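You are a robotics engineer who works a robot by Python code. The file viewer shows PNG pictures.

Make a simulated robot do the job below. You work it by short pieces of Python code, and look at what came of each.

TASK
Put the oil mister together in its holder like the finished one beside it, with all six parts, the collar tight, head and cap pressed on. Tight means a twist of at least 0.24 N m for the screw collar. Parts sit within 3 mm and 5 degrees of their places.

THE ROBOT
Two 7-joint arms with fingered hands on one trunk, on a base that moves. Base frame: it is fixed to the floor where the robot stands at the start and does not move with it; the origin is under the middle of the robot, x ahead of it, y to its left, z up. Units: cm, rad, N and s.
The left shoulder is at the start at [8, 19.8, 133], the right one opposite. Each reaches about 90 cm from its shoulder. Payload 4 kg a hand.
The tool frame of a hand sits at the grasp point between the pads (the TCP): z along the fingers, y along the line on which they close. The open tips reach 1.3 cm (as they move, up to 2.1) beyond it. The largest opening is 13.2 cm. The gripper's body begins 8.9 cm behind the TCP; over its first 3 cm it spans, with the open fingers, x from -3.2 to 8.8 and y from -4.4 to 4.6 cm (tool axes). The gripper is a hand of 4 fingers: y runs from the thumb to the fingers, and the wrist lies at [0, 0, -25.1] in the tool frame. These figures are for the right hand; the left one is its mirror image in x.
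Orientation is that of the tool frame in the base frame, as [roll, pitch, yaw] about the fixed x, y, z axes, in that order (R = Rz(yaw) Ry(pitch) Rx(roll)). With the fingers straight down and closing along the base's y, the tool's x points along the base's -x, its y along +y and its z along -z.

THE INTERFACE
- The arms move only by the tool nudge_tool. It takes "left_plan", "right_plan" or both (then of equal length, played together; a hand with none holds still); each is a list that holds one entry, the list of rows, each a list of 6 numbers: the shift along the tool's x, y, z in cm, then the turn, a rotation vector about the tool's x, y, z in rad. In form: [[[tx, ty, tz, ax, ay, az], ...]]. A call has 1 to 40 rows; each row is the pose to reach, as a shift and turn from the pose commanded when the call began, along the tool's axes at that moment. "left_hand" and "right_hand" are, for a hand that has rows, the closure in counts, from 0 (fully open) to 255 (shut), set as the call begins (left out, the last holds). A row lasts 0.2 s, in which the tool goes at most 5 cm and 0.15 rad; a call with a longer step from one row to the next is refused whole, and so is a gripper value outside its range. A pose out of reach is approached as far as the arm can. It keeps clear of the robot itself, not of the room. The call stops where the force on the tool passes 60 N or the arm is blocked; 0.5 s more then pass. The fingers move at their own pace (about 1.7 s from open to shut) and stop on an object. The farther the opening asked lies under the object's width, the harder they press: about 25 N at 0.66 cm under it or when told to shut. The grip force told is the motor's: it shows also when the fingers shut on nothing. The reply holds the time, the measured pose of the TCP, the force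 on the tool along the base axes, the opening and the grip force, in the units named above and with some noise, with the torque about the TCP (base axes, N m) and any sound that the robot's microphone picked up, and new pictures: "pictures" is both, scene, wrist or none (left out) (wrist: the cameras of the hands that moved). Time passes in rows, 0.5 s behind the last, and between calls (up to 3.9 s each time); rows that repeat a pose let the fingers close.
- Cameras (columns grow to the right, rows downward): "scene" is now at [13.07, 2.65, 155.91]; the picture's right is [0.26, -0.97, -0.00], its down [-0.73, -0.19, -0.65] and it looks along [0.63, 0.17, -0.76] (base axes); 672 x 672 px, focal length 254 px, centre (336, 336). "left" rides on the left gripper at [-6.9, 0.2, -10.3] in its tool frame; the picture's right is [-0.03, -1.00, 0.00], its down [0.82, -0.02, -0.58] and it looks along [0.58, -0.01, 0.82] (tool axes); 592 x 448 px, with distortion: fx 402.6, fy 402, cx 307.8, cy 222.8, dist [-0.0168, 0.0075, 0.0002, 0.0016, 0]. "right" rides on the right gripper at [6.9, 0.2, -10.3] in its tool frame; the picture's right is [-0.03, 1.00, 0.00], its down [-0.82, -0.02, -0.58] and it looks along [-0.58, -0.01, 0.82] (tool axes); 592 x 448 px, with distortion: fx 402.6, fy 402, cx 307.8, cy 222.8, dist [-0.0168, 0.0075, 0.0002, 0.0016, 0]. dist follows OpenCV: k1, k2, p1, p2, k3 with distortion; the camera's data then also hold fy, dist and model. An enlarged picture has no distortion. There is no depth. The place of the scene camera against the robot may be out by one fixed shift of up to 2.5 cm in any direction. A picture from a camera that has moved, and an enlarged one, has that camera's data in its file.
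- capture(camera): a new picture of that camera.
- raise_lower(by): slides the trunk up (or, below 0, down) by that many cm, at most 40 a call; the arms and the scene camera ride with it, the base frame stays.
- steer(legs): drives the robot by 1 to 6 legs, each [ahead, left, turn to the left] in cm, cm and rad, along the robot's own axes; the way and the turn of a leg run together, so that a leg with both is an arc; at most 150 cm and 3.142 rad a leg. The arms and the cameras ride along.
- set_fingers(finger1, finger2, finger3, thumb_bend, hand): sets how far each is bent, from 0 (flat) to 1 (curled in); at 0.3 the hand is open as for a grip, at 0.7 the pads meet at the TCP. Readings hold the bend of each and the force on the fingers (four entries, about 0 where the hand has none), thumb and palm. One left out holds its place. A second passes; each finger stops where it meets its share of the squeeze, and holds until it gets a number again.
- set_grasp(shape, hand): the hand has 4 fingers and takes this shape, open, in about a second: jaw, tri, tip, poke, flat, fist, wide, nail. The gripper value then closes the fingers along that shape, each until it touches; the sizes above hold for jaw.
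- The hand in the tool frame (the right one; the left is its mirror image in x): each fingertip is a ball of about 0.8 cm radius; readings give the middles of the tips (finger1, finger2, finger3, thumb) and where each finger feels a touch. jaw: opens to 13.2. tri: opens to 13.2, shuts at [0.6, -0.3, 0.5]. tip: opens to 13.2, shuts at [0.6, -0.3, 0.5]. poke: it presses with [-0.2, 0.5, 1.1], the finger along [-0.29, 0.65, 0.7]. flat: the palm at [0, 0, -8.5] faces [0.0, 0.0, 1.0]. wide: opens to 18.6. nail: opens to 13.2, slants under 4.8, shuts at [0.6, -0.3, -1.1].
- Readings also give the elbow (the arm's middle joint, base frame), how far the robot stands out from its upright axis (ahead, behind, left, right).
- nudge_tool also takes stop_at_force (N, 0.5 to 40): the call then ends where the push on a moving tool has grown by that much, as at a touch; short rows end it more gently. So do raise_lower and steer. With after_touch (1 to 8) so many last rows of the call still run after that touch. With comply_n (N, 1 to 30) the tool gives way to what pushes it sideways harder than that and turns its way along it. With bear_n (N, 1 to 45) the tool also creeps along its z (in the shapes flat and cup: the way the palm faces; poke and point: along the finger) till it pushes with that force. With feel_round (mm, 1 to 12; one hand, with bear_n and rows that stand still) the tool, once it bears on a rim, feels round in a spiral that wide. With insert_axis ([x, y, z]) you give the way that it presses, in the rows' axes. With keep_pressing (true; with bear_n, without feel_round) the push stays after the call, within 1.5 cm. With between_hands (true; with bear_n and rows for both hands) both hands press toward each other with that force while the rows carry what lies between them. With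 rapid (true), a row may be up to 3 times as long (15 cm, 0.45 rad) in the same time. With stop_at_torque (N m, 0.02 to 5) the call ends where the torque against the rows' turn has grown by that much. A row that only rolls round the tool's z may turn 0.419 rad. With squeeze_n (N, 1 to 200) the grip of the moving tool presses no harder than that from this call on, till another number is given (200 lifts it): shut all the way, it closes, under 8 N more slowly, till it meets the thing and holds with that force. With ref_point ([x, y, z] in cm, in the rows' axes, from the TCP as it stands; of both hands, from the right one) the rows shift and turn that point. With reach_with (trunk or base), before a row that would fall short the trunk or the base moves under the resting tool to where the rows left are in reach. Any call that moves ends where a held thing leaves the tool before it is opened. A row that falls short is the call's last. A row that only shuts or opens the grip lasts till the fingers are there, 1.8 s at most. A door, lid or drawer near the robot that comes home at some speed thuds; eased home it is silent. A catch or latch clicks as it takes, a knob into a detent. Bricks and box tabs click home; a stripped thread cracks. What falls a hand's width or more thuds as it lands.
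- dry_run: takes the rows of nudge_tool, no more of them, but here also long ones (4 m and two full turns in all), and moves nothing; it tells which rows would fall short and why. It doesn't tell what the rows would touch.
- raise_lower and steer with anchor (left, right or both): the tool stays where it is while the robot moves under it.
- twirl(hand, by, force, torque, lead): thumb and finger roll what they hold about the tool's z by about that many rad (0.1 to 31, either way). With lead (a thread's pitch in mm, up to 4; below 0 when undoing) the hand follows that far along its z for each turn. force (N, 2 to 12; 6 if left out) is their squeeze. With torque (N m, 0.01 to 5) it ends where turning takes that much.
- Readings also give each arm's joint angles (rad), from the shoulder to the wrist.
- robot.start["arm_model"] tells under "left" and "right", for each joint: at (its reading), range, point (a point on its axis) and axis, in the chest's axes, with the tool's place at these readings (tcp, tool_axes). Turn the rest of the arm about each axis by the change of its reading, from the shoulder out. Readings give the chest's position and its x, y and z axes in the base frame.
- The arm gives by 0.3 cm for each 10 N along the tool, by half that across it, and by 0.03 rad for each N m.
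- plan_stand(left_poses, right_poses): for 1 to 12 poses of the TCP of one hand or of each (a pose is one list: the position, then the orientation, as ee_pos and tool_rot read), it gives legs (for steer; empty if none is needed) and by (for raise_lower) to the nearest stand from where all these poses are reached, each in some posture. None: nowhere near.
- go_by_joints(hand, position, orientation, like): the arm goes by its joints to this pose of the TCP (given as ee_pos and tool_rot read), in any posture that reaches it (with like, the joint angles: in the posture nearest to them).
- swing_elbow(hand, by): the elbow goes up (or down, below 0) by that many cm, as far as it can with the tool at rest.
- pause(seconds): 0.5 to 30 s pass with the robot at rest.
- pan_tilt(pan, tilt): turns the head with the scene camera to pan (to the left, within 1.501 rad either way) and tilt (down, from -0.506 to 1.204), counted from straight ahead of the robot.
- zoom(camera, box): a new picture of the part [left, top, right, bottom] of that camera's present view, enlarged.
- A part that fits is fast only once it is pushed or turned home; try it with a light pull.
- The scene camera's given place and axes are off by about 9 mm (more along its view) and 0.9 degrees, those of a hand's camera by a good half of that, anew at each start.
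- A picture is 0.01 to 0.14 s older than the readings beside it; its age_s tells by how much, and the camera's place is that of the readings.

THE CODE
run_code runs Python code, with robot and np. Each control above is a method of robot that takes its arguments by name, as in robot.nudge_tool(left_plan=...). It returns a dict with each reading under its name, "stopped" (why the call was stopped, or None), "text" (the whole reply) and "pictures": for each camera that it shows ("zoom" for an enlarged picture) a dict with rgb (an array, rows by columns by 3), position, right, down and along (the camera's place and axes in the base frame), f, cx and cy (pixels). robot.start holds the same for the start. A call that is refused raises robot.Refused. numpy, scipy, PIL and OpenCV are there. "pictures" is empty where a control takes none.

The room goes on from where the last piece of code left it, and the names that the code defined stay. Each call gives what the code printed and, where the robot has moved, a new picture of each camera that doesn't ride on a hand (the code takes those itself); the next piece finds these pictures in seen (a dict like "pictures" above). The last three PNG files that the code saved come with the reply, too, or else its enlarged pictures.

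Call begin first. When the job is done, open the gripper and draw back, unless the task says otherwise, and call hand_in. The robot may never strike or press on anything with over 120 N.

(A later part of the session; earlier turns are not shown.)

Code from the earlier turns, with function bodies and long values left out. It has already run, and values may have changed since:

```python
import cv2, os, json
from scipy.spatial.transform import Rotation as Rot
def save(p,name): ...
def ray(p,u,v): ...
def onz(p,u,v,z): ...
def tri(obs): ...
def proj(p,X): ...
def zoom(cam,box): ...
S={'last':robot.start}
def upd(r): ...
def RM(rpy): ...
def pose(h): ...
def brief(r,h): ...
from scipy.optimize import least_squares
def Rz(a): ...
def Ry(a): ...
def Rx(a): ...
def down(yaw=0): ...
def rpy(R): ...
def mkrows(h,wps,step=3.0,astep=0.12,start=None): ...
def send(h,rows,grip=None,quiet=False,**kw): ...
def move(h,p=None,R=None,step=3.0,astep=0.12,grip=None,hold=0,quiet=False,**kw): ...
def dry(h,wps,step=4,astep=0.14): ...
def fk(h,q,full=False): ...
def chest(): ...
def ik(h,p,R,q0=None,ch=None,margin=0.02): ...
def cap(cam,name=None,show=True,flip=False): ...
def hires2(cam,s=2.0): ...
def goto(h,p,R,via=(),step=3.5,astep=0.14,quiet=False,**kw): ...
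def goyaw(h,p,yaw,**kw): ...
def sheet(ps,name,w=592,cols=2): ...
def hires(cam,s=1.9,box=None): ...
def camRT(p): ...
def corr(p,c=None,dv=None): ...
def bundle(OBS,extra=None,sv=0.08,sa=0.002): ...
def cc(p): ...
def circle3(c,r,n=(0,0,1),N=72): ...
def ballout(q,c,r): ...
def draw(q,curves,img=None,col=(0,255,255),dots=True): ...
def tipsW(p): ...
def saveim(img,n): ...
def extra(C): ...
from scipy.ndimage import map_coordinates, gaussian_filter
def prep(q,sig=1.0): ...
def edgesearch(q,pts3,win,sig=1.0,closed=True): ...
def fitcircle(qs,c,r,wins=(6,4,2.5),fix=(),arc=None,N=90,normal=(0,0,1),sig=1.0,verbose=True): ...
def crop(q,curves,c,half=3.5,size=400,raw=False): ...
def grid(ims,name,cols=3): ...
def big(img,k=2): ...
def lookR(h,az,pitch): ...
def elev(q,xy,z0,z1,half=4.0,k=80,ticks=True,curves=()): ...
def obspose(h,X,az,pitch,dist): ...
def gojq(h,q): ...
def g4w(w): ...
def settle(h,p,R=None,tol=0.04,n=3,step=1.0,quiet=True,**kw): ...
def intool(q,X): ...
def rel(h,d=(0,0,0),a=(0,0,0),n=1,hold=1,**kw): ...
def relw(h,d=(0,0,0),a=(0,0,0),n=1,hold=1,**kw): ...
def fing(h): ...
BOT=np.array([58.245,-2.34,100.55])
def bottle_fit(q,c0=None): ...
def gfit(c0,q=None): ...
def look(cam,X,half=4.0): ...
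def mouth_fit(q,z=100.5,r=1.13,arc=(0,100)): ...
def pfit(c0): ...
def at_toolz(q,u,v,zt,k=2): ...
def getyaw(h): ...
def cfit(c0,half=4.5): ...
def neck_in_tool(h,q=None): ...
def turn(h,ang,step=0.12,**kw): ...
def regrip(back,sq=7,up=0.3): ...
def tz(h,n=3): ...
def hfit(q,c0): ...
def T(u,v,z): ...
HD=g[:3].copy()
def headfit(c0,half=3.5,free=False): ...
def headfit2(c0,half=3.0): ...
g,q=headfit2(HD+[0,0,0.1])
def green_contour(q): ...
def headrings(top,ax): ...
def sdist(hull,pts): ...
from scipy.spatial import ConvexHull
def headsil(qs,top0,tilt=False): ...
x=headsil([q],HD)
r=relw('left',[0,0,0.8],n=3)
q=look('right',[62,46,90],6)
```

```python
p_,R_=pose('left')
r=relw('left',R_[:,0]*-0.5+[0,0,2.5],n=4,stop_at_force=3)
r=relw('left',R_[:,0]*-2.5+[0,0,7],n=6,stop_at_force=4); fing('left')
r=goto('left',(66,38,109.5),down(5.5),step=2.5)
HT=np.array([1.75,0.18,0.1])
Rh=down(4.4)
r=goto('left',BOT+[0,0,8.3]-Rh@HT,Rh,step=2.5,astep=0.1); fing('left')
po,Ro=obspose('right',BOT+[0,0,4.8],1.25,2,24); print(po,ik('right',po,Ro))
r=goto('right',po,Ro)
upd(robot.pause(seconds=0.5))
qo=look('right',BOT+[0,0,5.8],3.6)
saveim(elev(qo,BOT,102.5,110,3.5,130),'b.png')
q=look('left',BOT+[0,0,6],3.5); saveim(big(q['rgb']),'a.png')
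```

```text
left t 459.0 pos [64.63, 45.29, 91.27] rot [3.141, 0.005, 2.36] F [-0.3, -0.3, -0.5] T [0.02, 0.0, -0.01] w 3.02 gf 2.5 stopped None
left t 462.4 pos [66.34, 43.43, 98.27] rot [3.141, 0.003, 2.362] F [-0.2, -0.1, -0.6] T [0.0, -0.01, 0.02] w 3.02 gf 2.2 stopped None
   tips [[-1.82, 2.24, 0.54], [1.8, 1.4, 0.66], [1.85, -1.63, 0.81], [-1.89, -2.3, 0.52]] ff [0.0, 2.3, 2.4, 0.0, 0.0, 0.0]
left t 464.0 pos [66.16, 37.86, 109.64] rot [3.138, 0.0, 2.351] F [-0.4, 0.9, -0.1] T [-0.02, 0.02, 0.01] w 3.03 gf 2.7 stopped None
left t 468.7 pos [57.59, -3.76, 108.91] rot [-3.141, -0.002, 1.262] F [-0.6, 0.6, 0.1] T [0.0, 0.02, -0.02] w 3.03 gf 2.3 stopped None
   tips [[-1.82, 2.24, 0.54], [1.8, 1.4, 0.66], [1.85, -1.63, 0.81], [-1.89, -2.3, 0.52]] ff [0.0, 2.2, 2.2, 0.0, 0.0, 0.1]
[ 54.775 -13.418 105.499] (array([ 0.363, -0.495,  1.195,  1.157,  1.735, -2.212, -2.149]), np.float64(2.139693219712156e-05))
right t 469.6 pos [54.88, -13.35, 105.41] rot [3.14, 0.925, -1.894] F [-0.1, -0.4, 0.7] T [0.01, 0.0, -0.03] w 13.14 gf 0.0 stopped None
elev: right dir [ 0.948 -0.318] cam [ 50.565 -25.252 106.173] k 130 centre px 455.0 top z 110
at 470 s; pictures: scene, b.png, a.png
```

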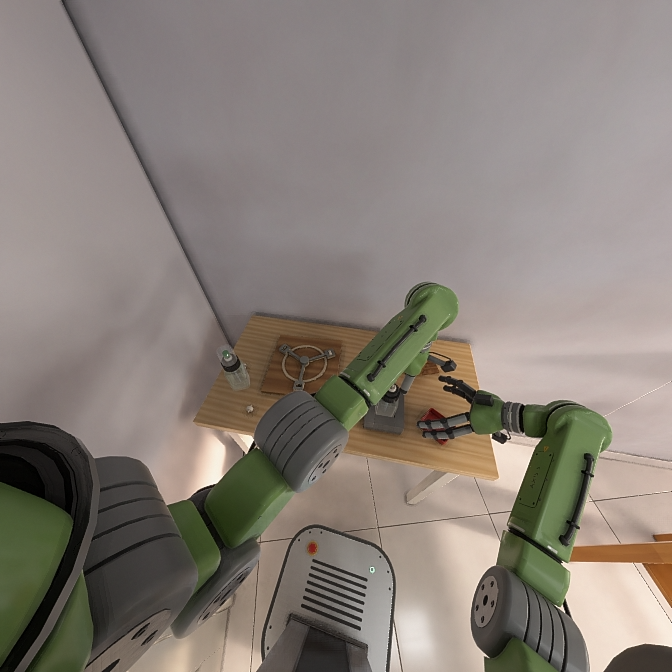

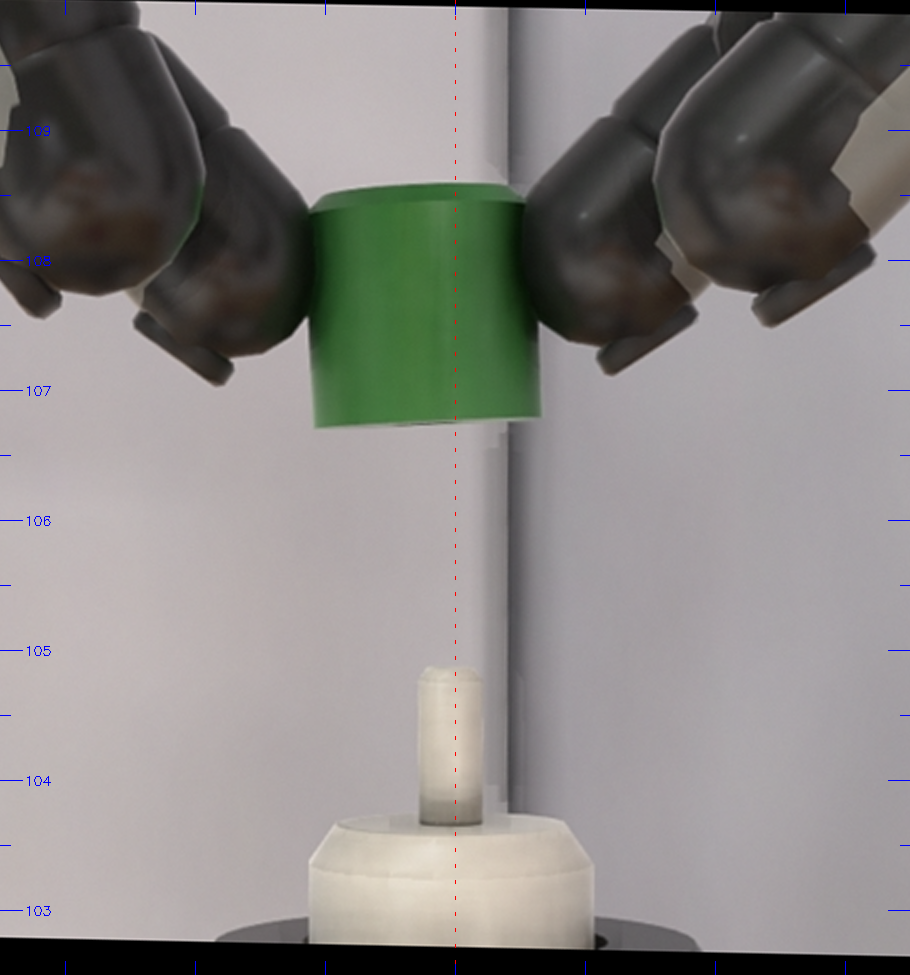

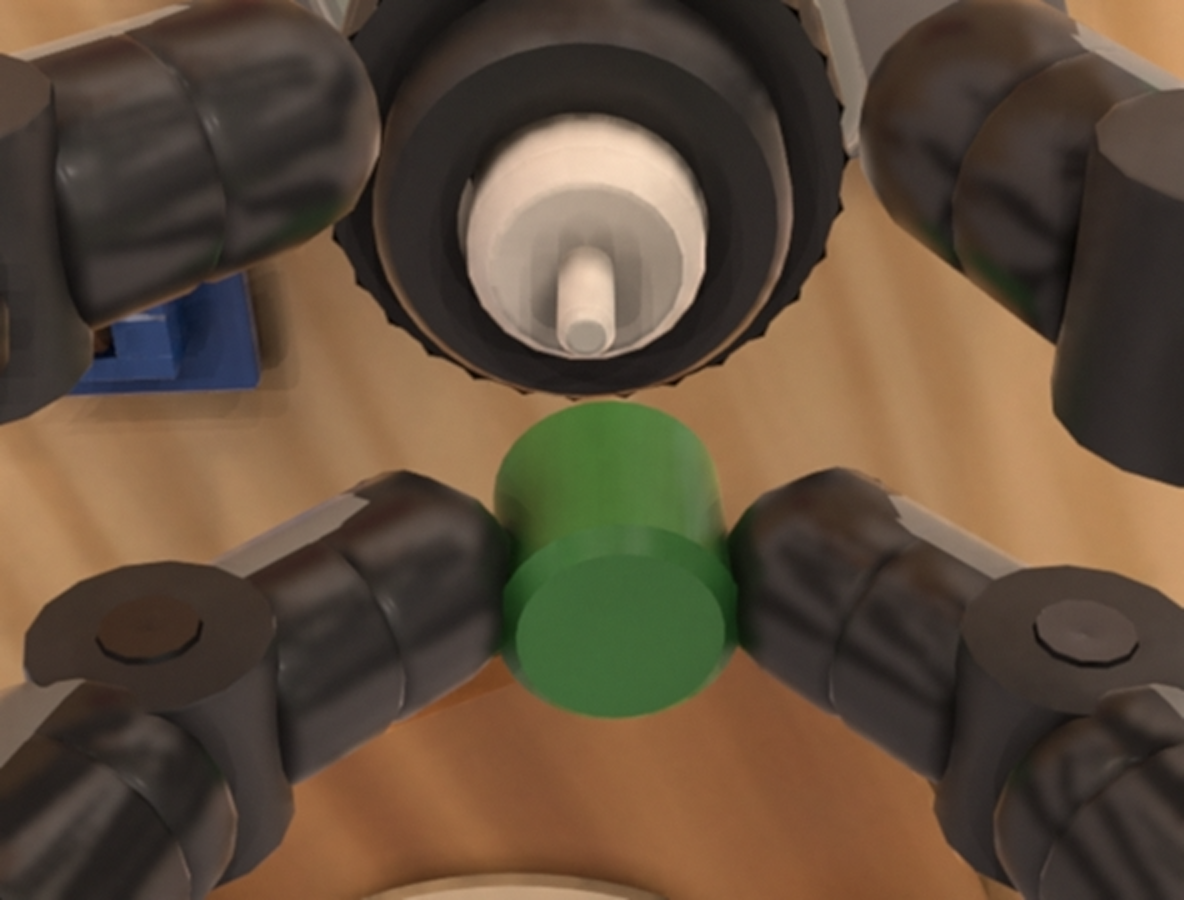

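```python
HB=np.array([1.75,0.27,1.95])   # head bottom centre in the tool frame (rough)
def Rhead(yaw,ax=0.05,ay=0): return down(yaw)@Rot.from_rotvec([ax,ay,0]).as_matrix()
via=[]
for y in np.linspace(4.4,6.15,8)[1:]:
    R=Rhead(y); via.append((BOT+[0,0,6.2]-R@HB,R))
r=send('left',mkrows('left',via,2,0.1)+[]); fing('left'); print(r['left_joint angles'])
upd(robot.pause(seconds=0.7))
def obs_head():
    qo=look('right',BOT+[0,0,5.0],2.6); q=look('left',BOT+[0,0,5.0],2.6)
    saveim(elev(qo,BOT,103,108,2.5,190),'b.png'); saveim(big(q['rgb']),'a.png'); return qo,q
qo,q=obs_head()
```

```text
left t 474.7 pos [60.04, -2.89, 108.61] rot [-3.093, 0.001, 3.003] F [-0.8, 0.7, -1.1] T [-0.03, -0.02, -0.01] w 3.03 gf 2.0 stopped None
   tips [[-1.82, 2.24, 0.54], [1.8, 1.4, 0.66], [1.85, -1.63, 0.81], [-1.89, -2.3, 0.52]] ff [0.0, 2.3, 2.4, 0.0, 0.0, 0.0]
[-0.443, 0.222, 1.534, 0.021, 0.822, -2.196, 2.655]
elev: right dir [ 0.948 -0.319] cam [ 50.535 -25.242 106.183] k 190 centre px 475.0 top z 108
at 475 s; pictures: scene, b.png, a.png
```

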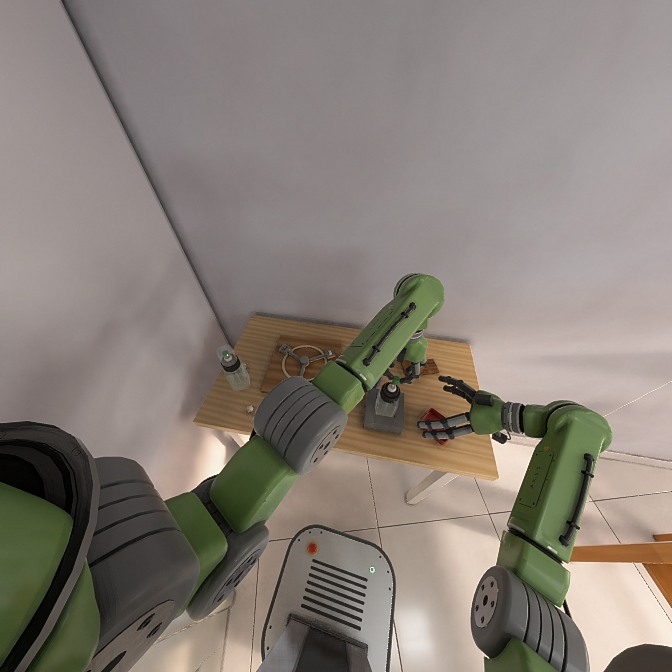

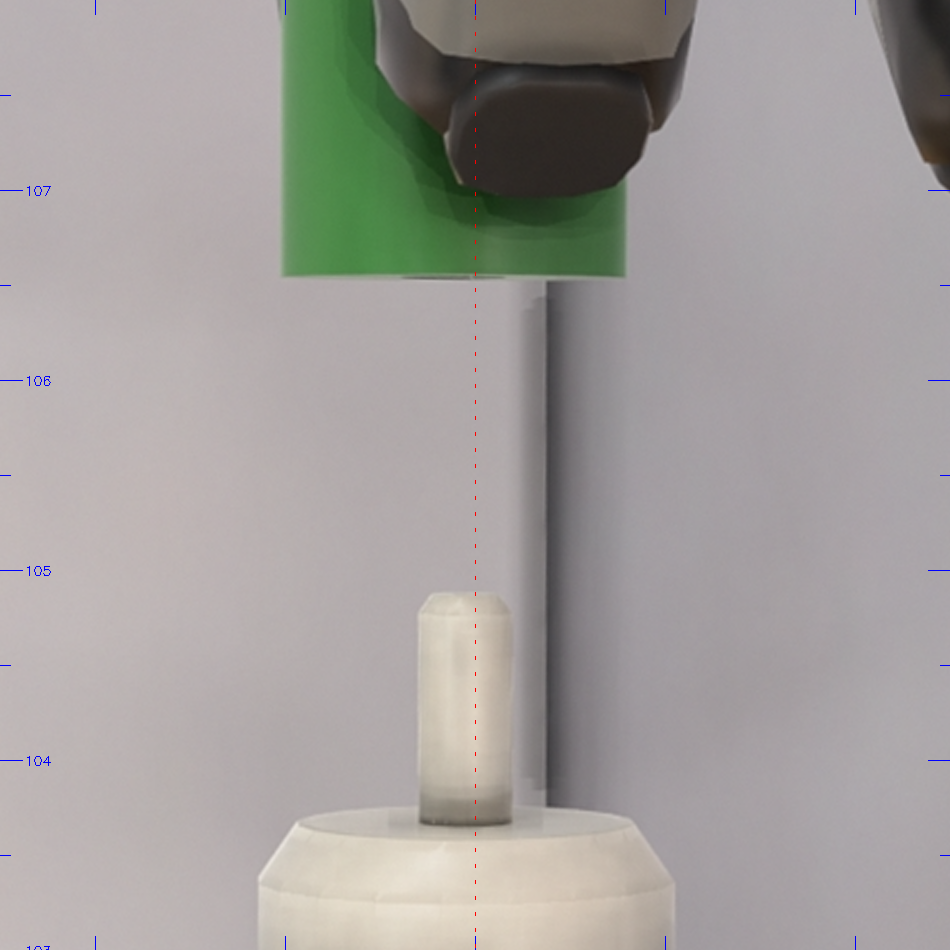

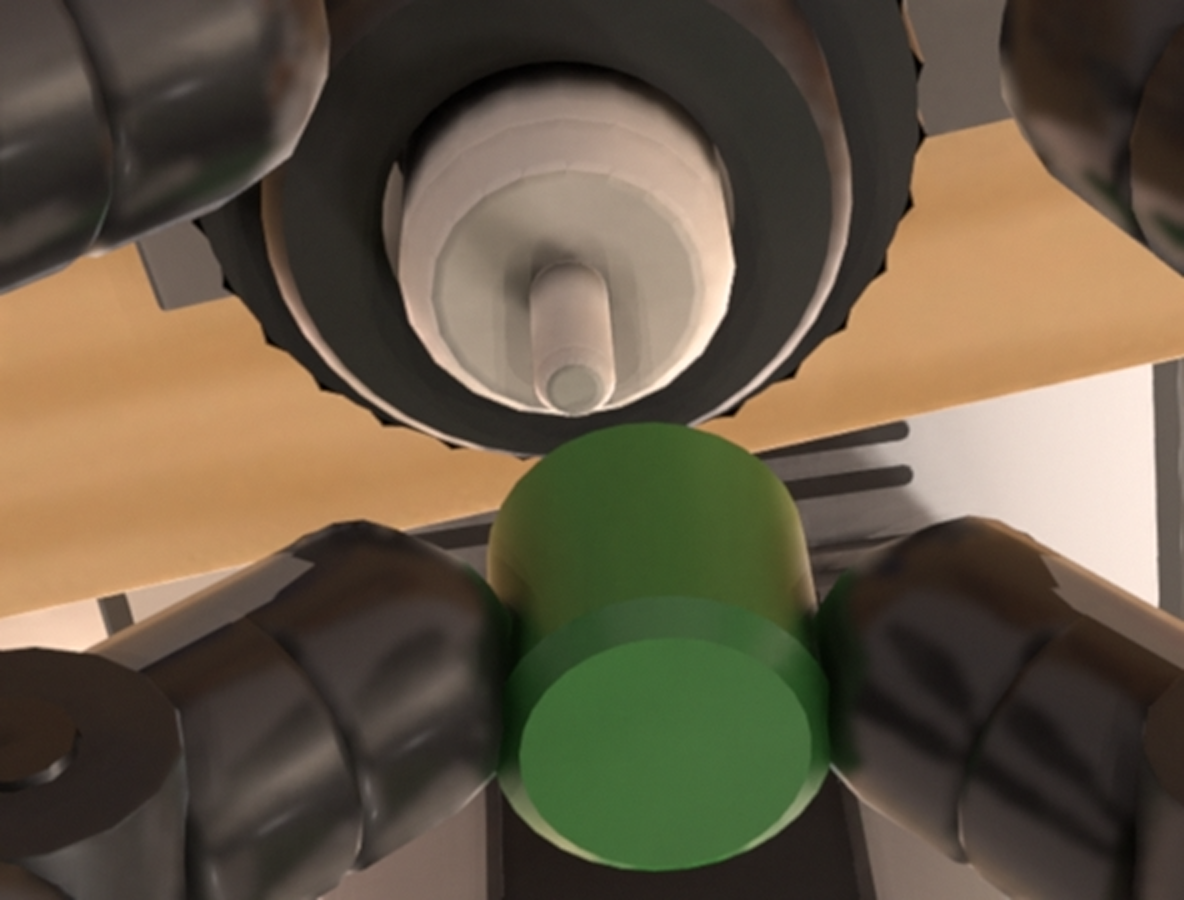

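```python
def obs_offset(qo):
    """lateral offset stem-head and heights from the side camera"""
    k=190; im=elev(qo,BOT,103,108,2.5,k,ticks=False).astype(np.float32)
    gi=(im[...,1]-im[...,2])/(im[...,1]+im[...,2]+8)
    m=gi>0.08; rows=np.where(m.sum(1)>250)[0]; vb=rows.max(); zb=108-(vb+1)/k
    pr=gi[vb-25:vb-8].mean(0); thr=0.07; xs=np.where(pr>thr)[0]; uh=(xs.min()+xs.max()+1)/2
    v0=int((108-103.5)*k); pr=(im[v0-6:v0+6,:,0]-im[v0-6:v0+6,:,2]).mean(0)
    v1=int((108-103.78)*k); g=im[v1-5:v1+5].mean((0,2)); d=np.abs(np.gradient(gaussian_filter(g,1.5)))
    c=475; l=np.argmax(d[c-90:c-25])+c-90; r_=np.argmax(d[c+15:c+65])+c+15; us=(l+r_+1)/2
    dd=BOT[:2]-qo['position'][:2]; dd/=np.linalg.norm(dd); s=np.array([dd[1],-dd[0]])
    print('head px',uh,'w',xs.max()-xs.min(),'stem px',us,'w',r_-l,'z bottom',round(zb,3))
    return s,(us-uh)/k,zb
def own_offset(q,zb):
    c=fitcircle([q],[BOT[0],BOT[1],102.72],1.155,fix=('r','z'),wins=(25,12,5,3),arc=(0,50),N=180,verbose=False)
    c=fitcircle([q],[c[0],c[1],103.65],0.9,fix=('r','z'),wins=(6,4,3),arc=(0,100),N=180,verbose=False)
    hb0=q['tcp']+q['R']@HB; 
    h=fitcircle([q],[hb0[0],hb0[1],zb],0.89,fix=('r','z'),wins=(20,10,5,3),arc=(0,80),N=180,verbose=False)
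    return c,h
s,lat,zb=obs_offset(qo)
c,h=own_offset(q,zb); print(c,h,intool(q,h)); print('stem click',onz(q,574/2,387/2,104.87))
saveim(big(draw(q,[circle3(c[:3],c[3]),circle3(h[:3],h[3]),circle3([c[0],c[1],104.87],0.17)])),'a.png')
```

```text
elev: right dir [ 0.948 -0.319] cam [ 50.535 -25.242 106.183] k 190 centre px 475.0 top z 108
head px 453.5 w 342 stem px 466.0 w 93 z bottom 106.547
[ 58.209  -2.26  103.65    0.9  ] [ 58.241  -2.67  106.547   0.89 ] [1.747 0.073 1.972]
stem click [ 58.286  -2.259 104.87 ]
at 475 s; pictures: a.png
```

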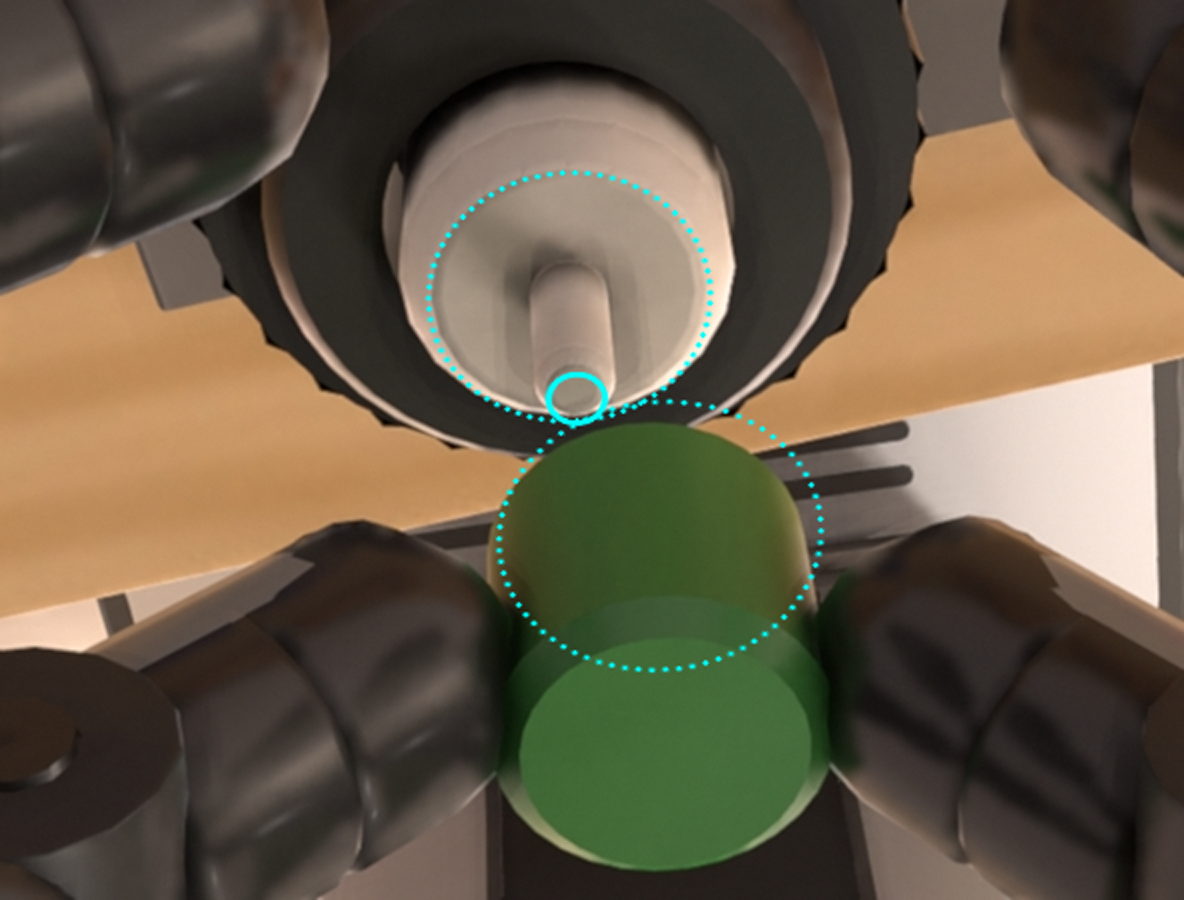

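```python
def head_bottom(q,zb):
    c=green_contour(q); hb0=q['tcp']+q['R']@HB
    uv0=proj(q,hb0)[0]; top=c[:,1].min(); sel=c[c[:,1]<top+55]
    def f(x):
        uv=proj(q,circle3([x[0],x[1],zb],x[2],N=180)); return np.r_[sdist(uv[ConvexHull(uv).vertices],sel),(x[2]-0.875)*100]
    s=least_squares(f,[hb0[0],hb0[1],0.875],loss='soft_l1',diff_step=1e-5); return np.array([s.x[0],s.x[1],zb,s.x[2]])
def pump_top(q):
    c=fitcircle([q],[BOT[0],BOT[1],102.72],1.155,fix=('r','z'),wins=(25,12,5,3),arc=(0,50),N=180,verbose=False)
    c=fitcircle([q],[c[0],c[1],103.65],0.85,fix=('z',),wins=(6,4,3),arc=(0,110),N=180,verbose=False); return c
def offset(qo,q):
    s,lat,zb=obs_offset(qo); h=head_bottom(q,zb); c=pump_top(q)
    v=h[:2]-q['position'][:2]; v/=np.linalg.norm(v); n=np.array([v[1],-v[0]])
    d=np.linalg.solve(np.array([s,n]),[lat,n@(c[:2]-h[:2])])
    print('own',c[:2]-h[:2],'r',c[3],h[3],'combined',d,'head in tool',intool(q,h))
    saveim(big(draw(q,[circle3(c[:3],c[3]),circle3(h[:3],h[3]),circle3([c[0],c[1],104.87],0.17)])),'a.png')
    return d,zb
d,zb=offset(qo,q)
r=relw('left',[d[0],d[1],-(zb-104.87-0.35)],n=5,hold=3,stop_at_force=2.5)
qo,q=obs_head(); d,zb=offset(qo,q)
```

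```text
elev: right dir [ 0.948 -0.319] cam [ 50.535 -25.242 106.183] k 190 centre px 475.0 top z 108
head px 453.5 w 342 stem px 466.0 w 93 z bottom 106.547
own [-0.006  0.361] r 0.8349339204687453 0.754902095914703 combined [0.188 0.353] head in tool [1.73  0.155 1.967]
left t 477.1 pos [60.09, -2.51, 107.39] rot [-3.091, -0.002, 3.01] F [-0.1, 0.3, -0.9] T [-0.01, 0.05, 0.0] w 3.03 gf 2.0 stopped None
elev: right dir [ 0.948 -0.319] cam [ 50.525 -25.252 106.193] k 190 centre px 475.0 top z 108
elev: right dir [ 0.948 -0.319] cam [ 50.525 -25.252 106.193] k 190 centre px 475.0 top z 108
head px 458.0 w 337 stem px 465.5 w 92 z bottom 105.195
own [-0.13  -0.071] r 0.8715660882462585 0.7780134525822981 combined [ 0.016 -0.076] head in tool [1.809 0.147 2.037]
at 477 s; pictures: scene, b.png, a.png
```

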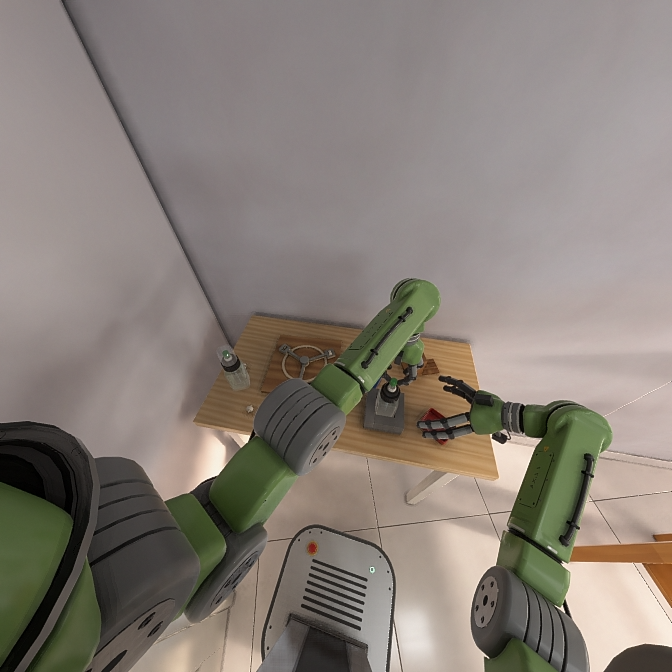

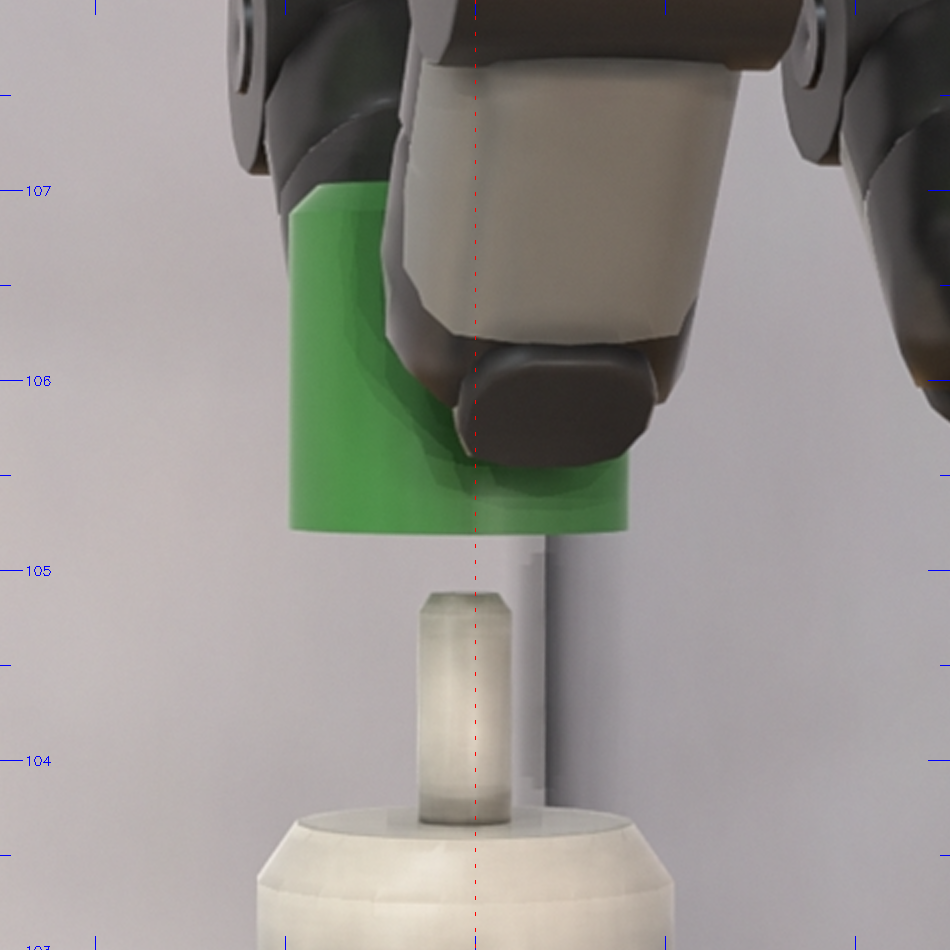

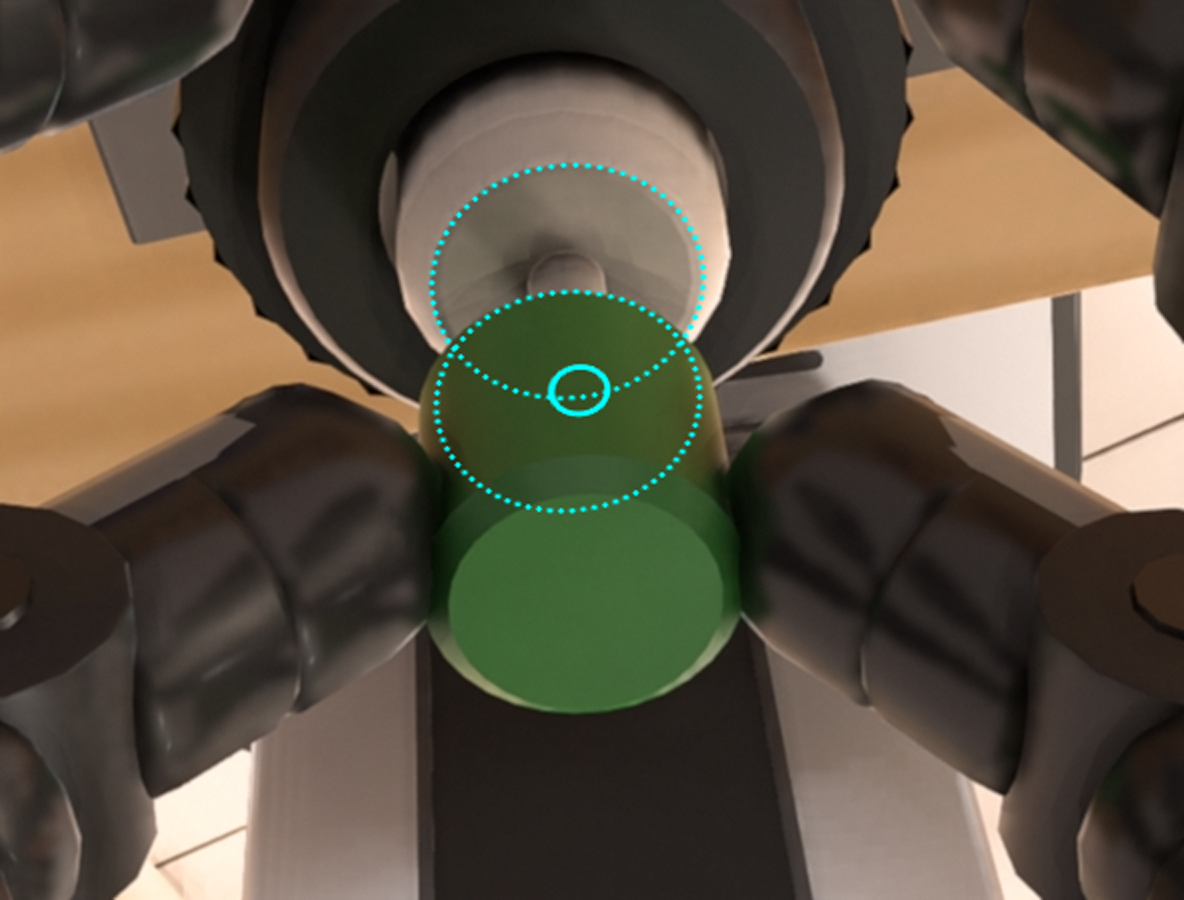

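```python
r=relw('left',[0.02,-0.06,-0.12],n=1,hold=3)
qo,q=obs_head(); d,zb=offset(qo,q)
if np.linalg.norm(d)>0.05:
    r=relw('left',[d[0]*0.8,d[1]*0.8,0],n=1,hold=3); qo,q=obs_head(); d,zb=offset(qo,q)
if np.linalg.norm(d)<0.07:
    r=relw('left',[d[0]*0.5,d[1]*0.5,-(zb-104.87+0.35)],n=10,hold=2,stop_at_force=2.0); fing('left')
    qo,q=obs_head()
```

```text
left t 478.0 pos [60.2, -2.56, 107.09] rot [-3.091, -0.002, 3.01] F [-0.2, 0.4, 1.0] T [0.01, 0.01, -0.01] w 3.03 gf 2.3 stopped None
elev: right dir [ 0.948 -0.319] cam [ 50.525 -25.242 106.193] k 190 centre px 475.0 top z 108
elev: right dir [ 0.948 -0.319] cam [ 50.525 -25.242 106.193] k 190 centre px 475.0 top z 108
head px 469.0 w 339 stem px 465.5 w 92 z bottom 105.121
own [-0.131  0.044] r 0.8705980011605459 0.7857992260253811 combined [-0.006  0.04 ] head in tool [1.821 0.154 2.043]
left t 480.6 pos [60.25, -2.68, 106.77] rot [-3.091, -0.002, 3.01] F [-0.1, 0.2, 0.2] T [0.0, 0.01, 0.0] w 3.03 gf 2.7 stopped stopped in row 10 (left hand): the force on the tool changed by as much as was asked; the commanded pose now lies on the row's line, as far along as the tool got
   tips [[-1.82, 2.24, 0.54], [1.8, 1.4, 0.66], [1.85, -1.63, 0.81], [-1.89, -2.3, 0.52]] ff [0.0, 2.7, 2.5, 0.0, 0.0, 0.1]
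elev: right dir [ 0.948 -0.319] cam [ 50.535 -25.242 106.193] k 190 centre px 475.0 top z 108
at 481 s; pictures: scene, b.png, a.png
```

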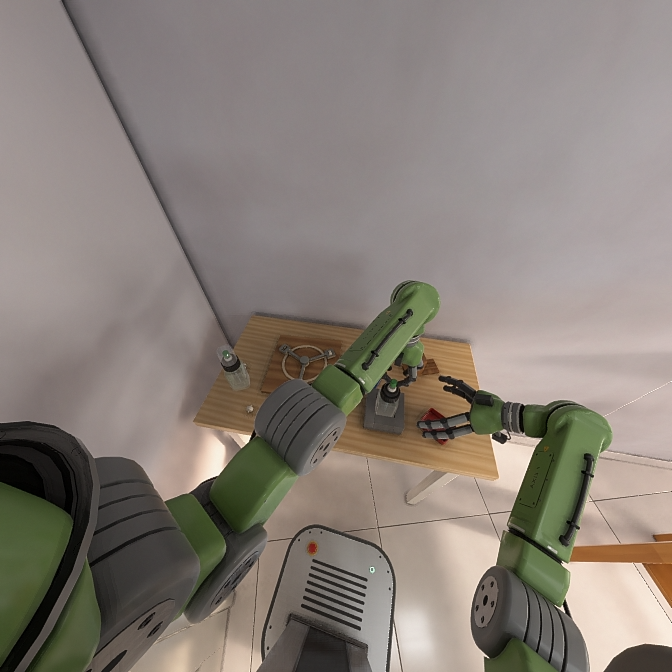

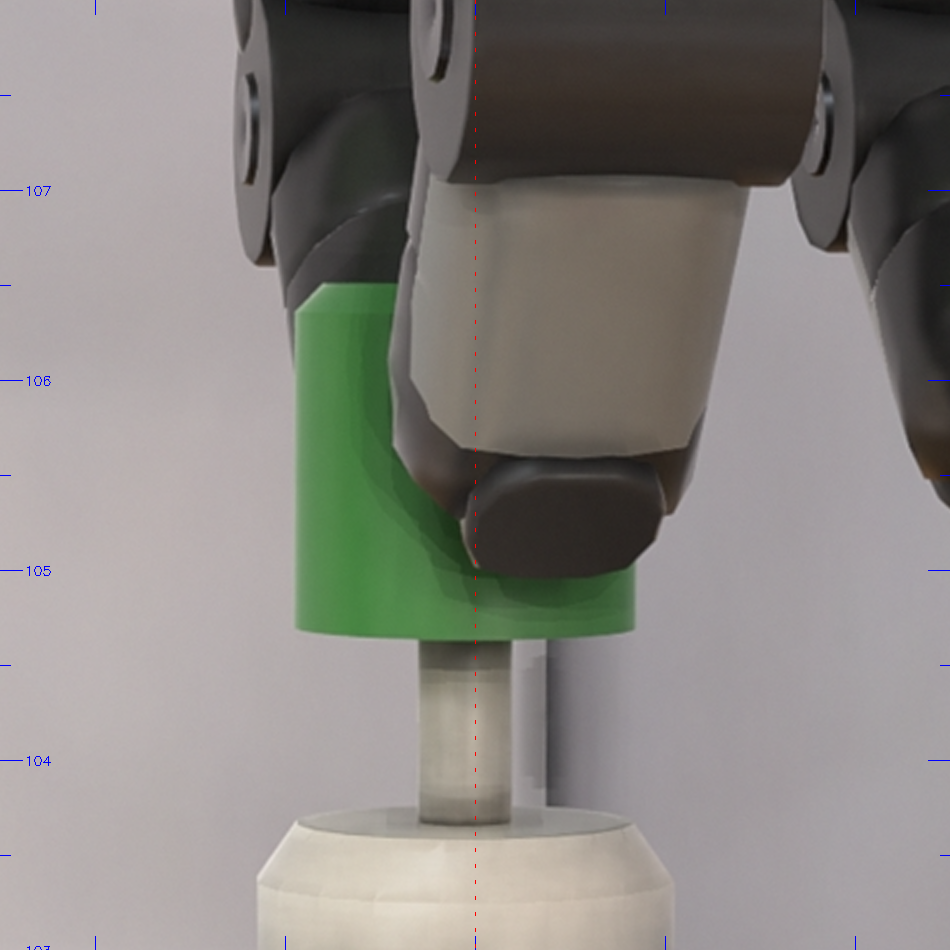

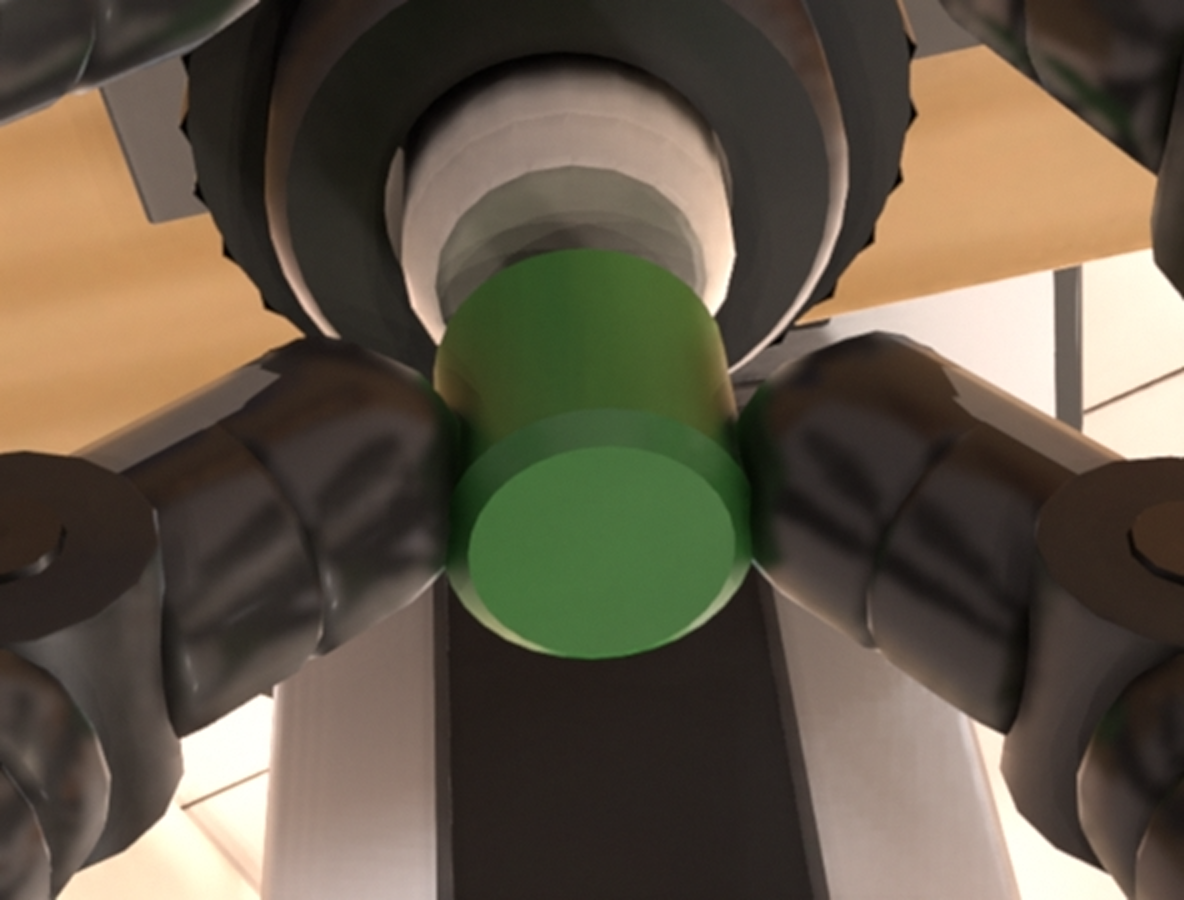

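```python
def sounds(r): return [l for l in r['text'].split('\n') if any(k in l.lower() for k in ['sound','click','crack','thud','heard','microph'])]
r=relw('left',[0,0,-0.45],n=9,hold=3,stop_at_force=5); fing('left'); print(r.get('left_mean force'),sounds(r))
qo,q=obs_head()
```

```text
left t 483.8 pos [60.24, -2.62, 106.24] rot [-3.091, -0.002, 3.01] F [0.7, 0.8, 0.9] T [0.02, 0.04, -0.04] w 3.03 gf 2.8 stopped None
   tips [[-1.82, 2.24, 0.54], [1.8, 1.4, 0.66], [1.79, -1.49, 0.74], [-1.89, -2.3, 0.52]] ff [0.1, 2.9, 1.9, 0.1, 0.0, 0.1]
[0.18, 0.23, 1.43] []
elev: right dir [ 0.948 -0.319] cam [ 50.535 -25.232 106.193] k 190 centre px 475.0 top z 108
at 484 s; pictures: scene, b.png, a.png
```

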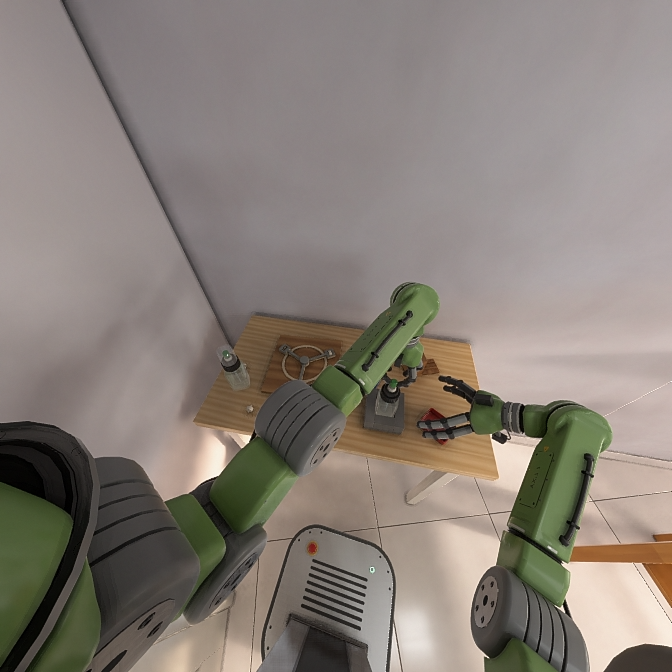

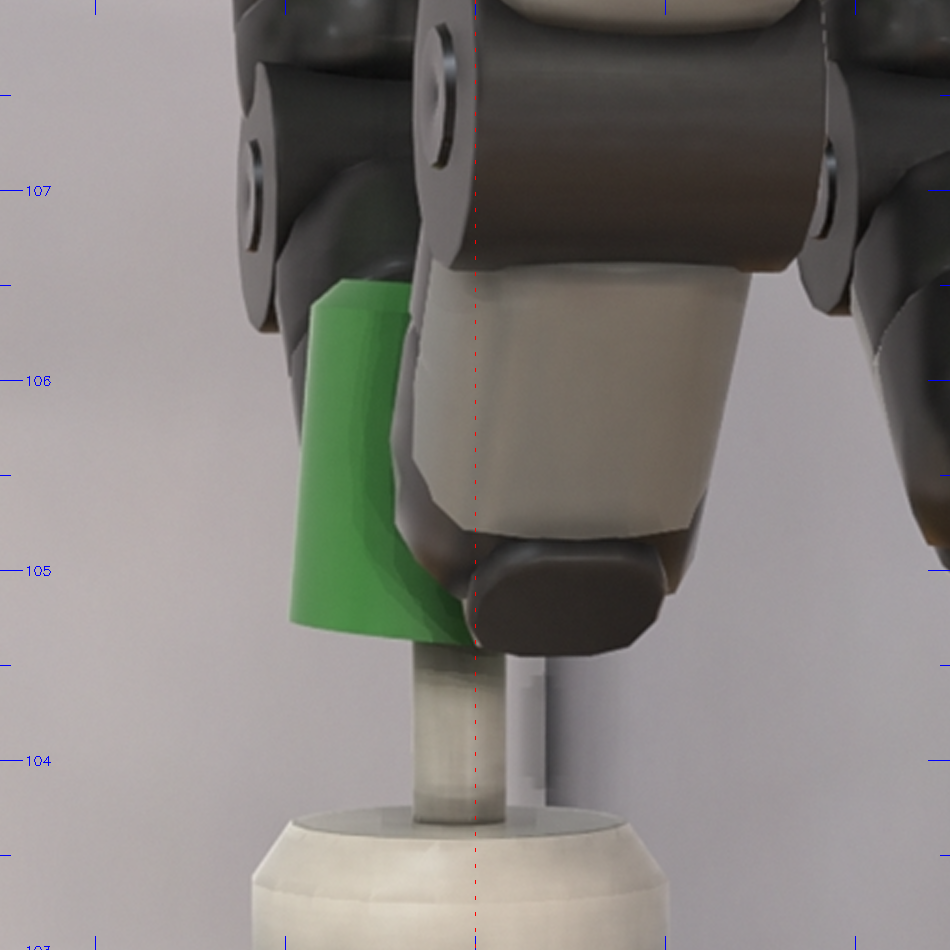

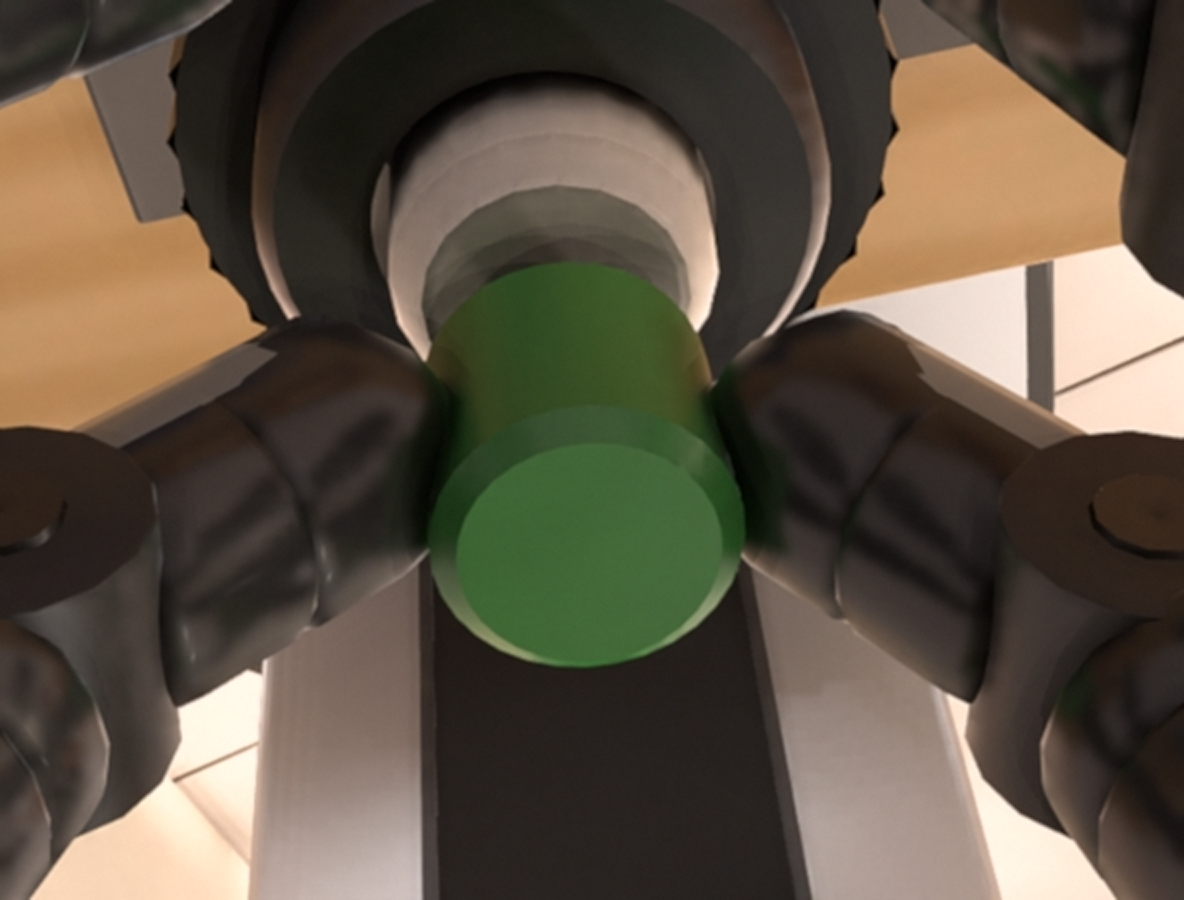

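```python
sdir=np.array([0.948,-0.319,0]); vdir=np.array([0.319,0.948,0])
r=relw('left',-0.09*sdir+0.02*vdir+[0,0,0.04],n=2,hold=3); fing('left'); print(r.get('left_mean force'))
qo,q=obs_head()
```

```text
left t 484.9 pos [60.22, -2.62, 106.23] rot [-3.091, -0.002, 3.01] F [0.4, 0.3, 2.4] T [0.01, 0.03, -0.02] w 3.03 gf 2.5 stopped None
   tips [[-1.82, 2.24, 0.54], [1.8, 1.4, 0.66], [1.79, -1.49, 0.74], [-1.89, -2.3, 0.52]] ff [0.0, 2.9, 2.1, 0.0, 0.0, 0.0]
[0.66, 0.69, 1.87]
elev: right dir [ 0.948 -0.32 ] cam [ 50.525 -25.232 106.193] k 190 centre px 475.0 top z 108
at 485 s; pictures: scene, b.png, a.png
```

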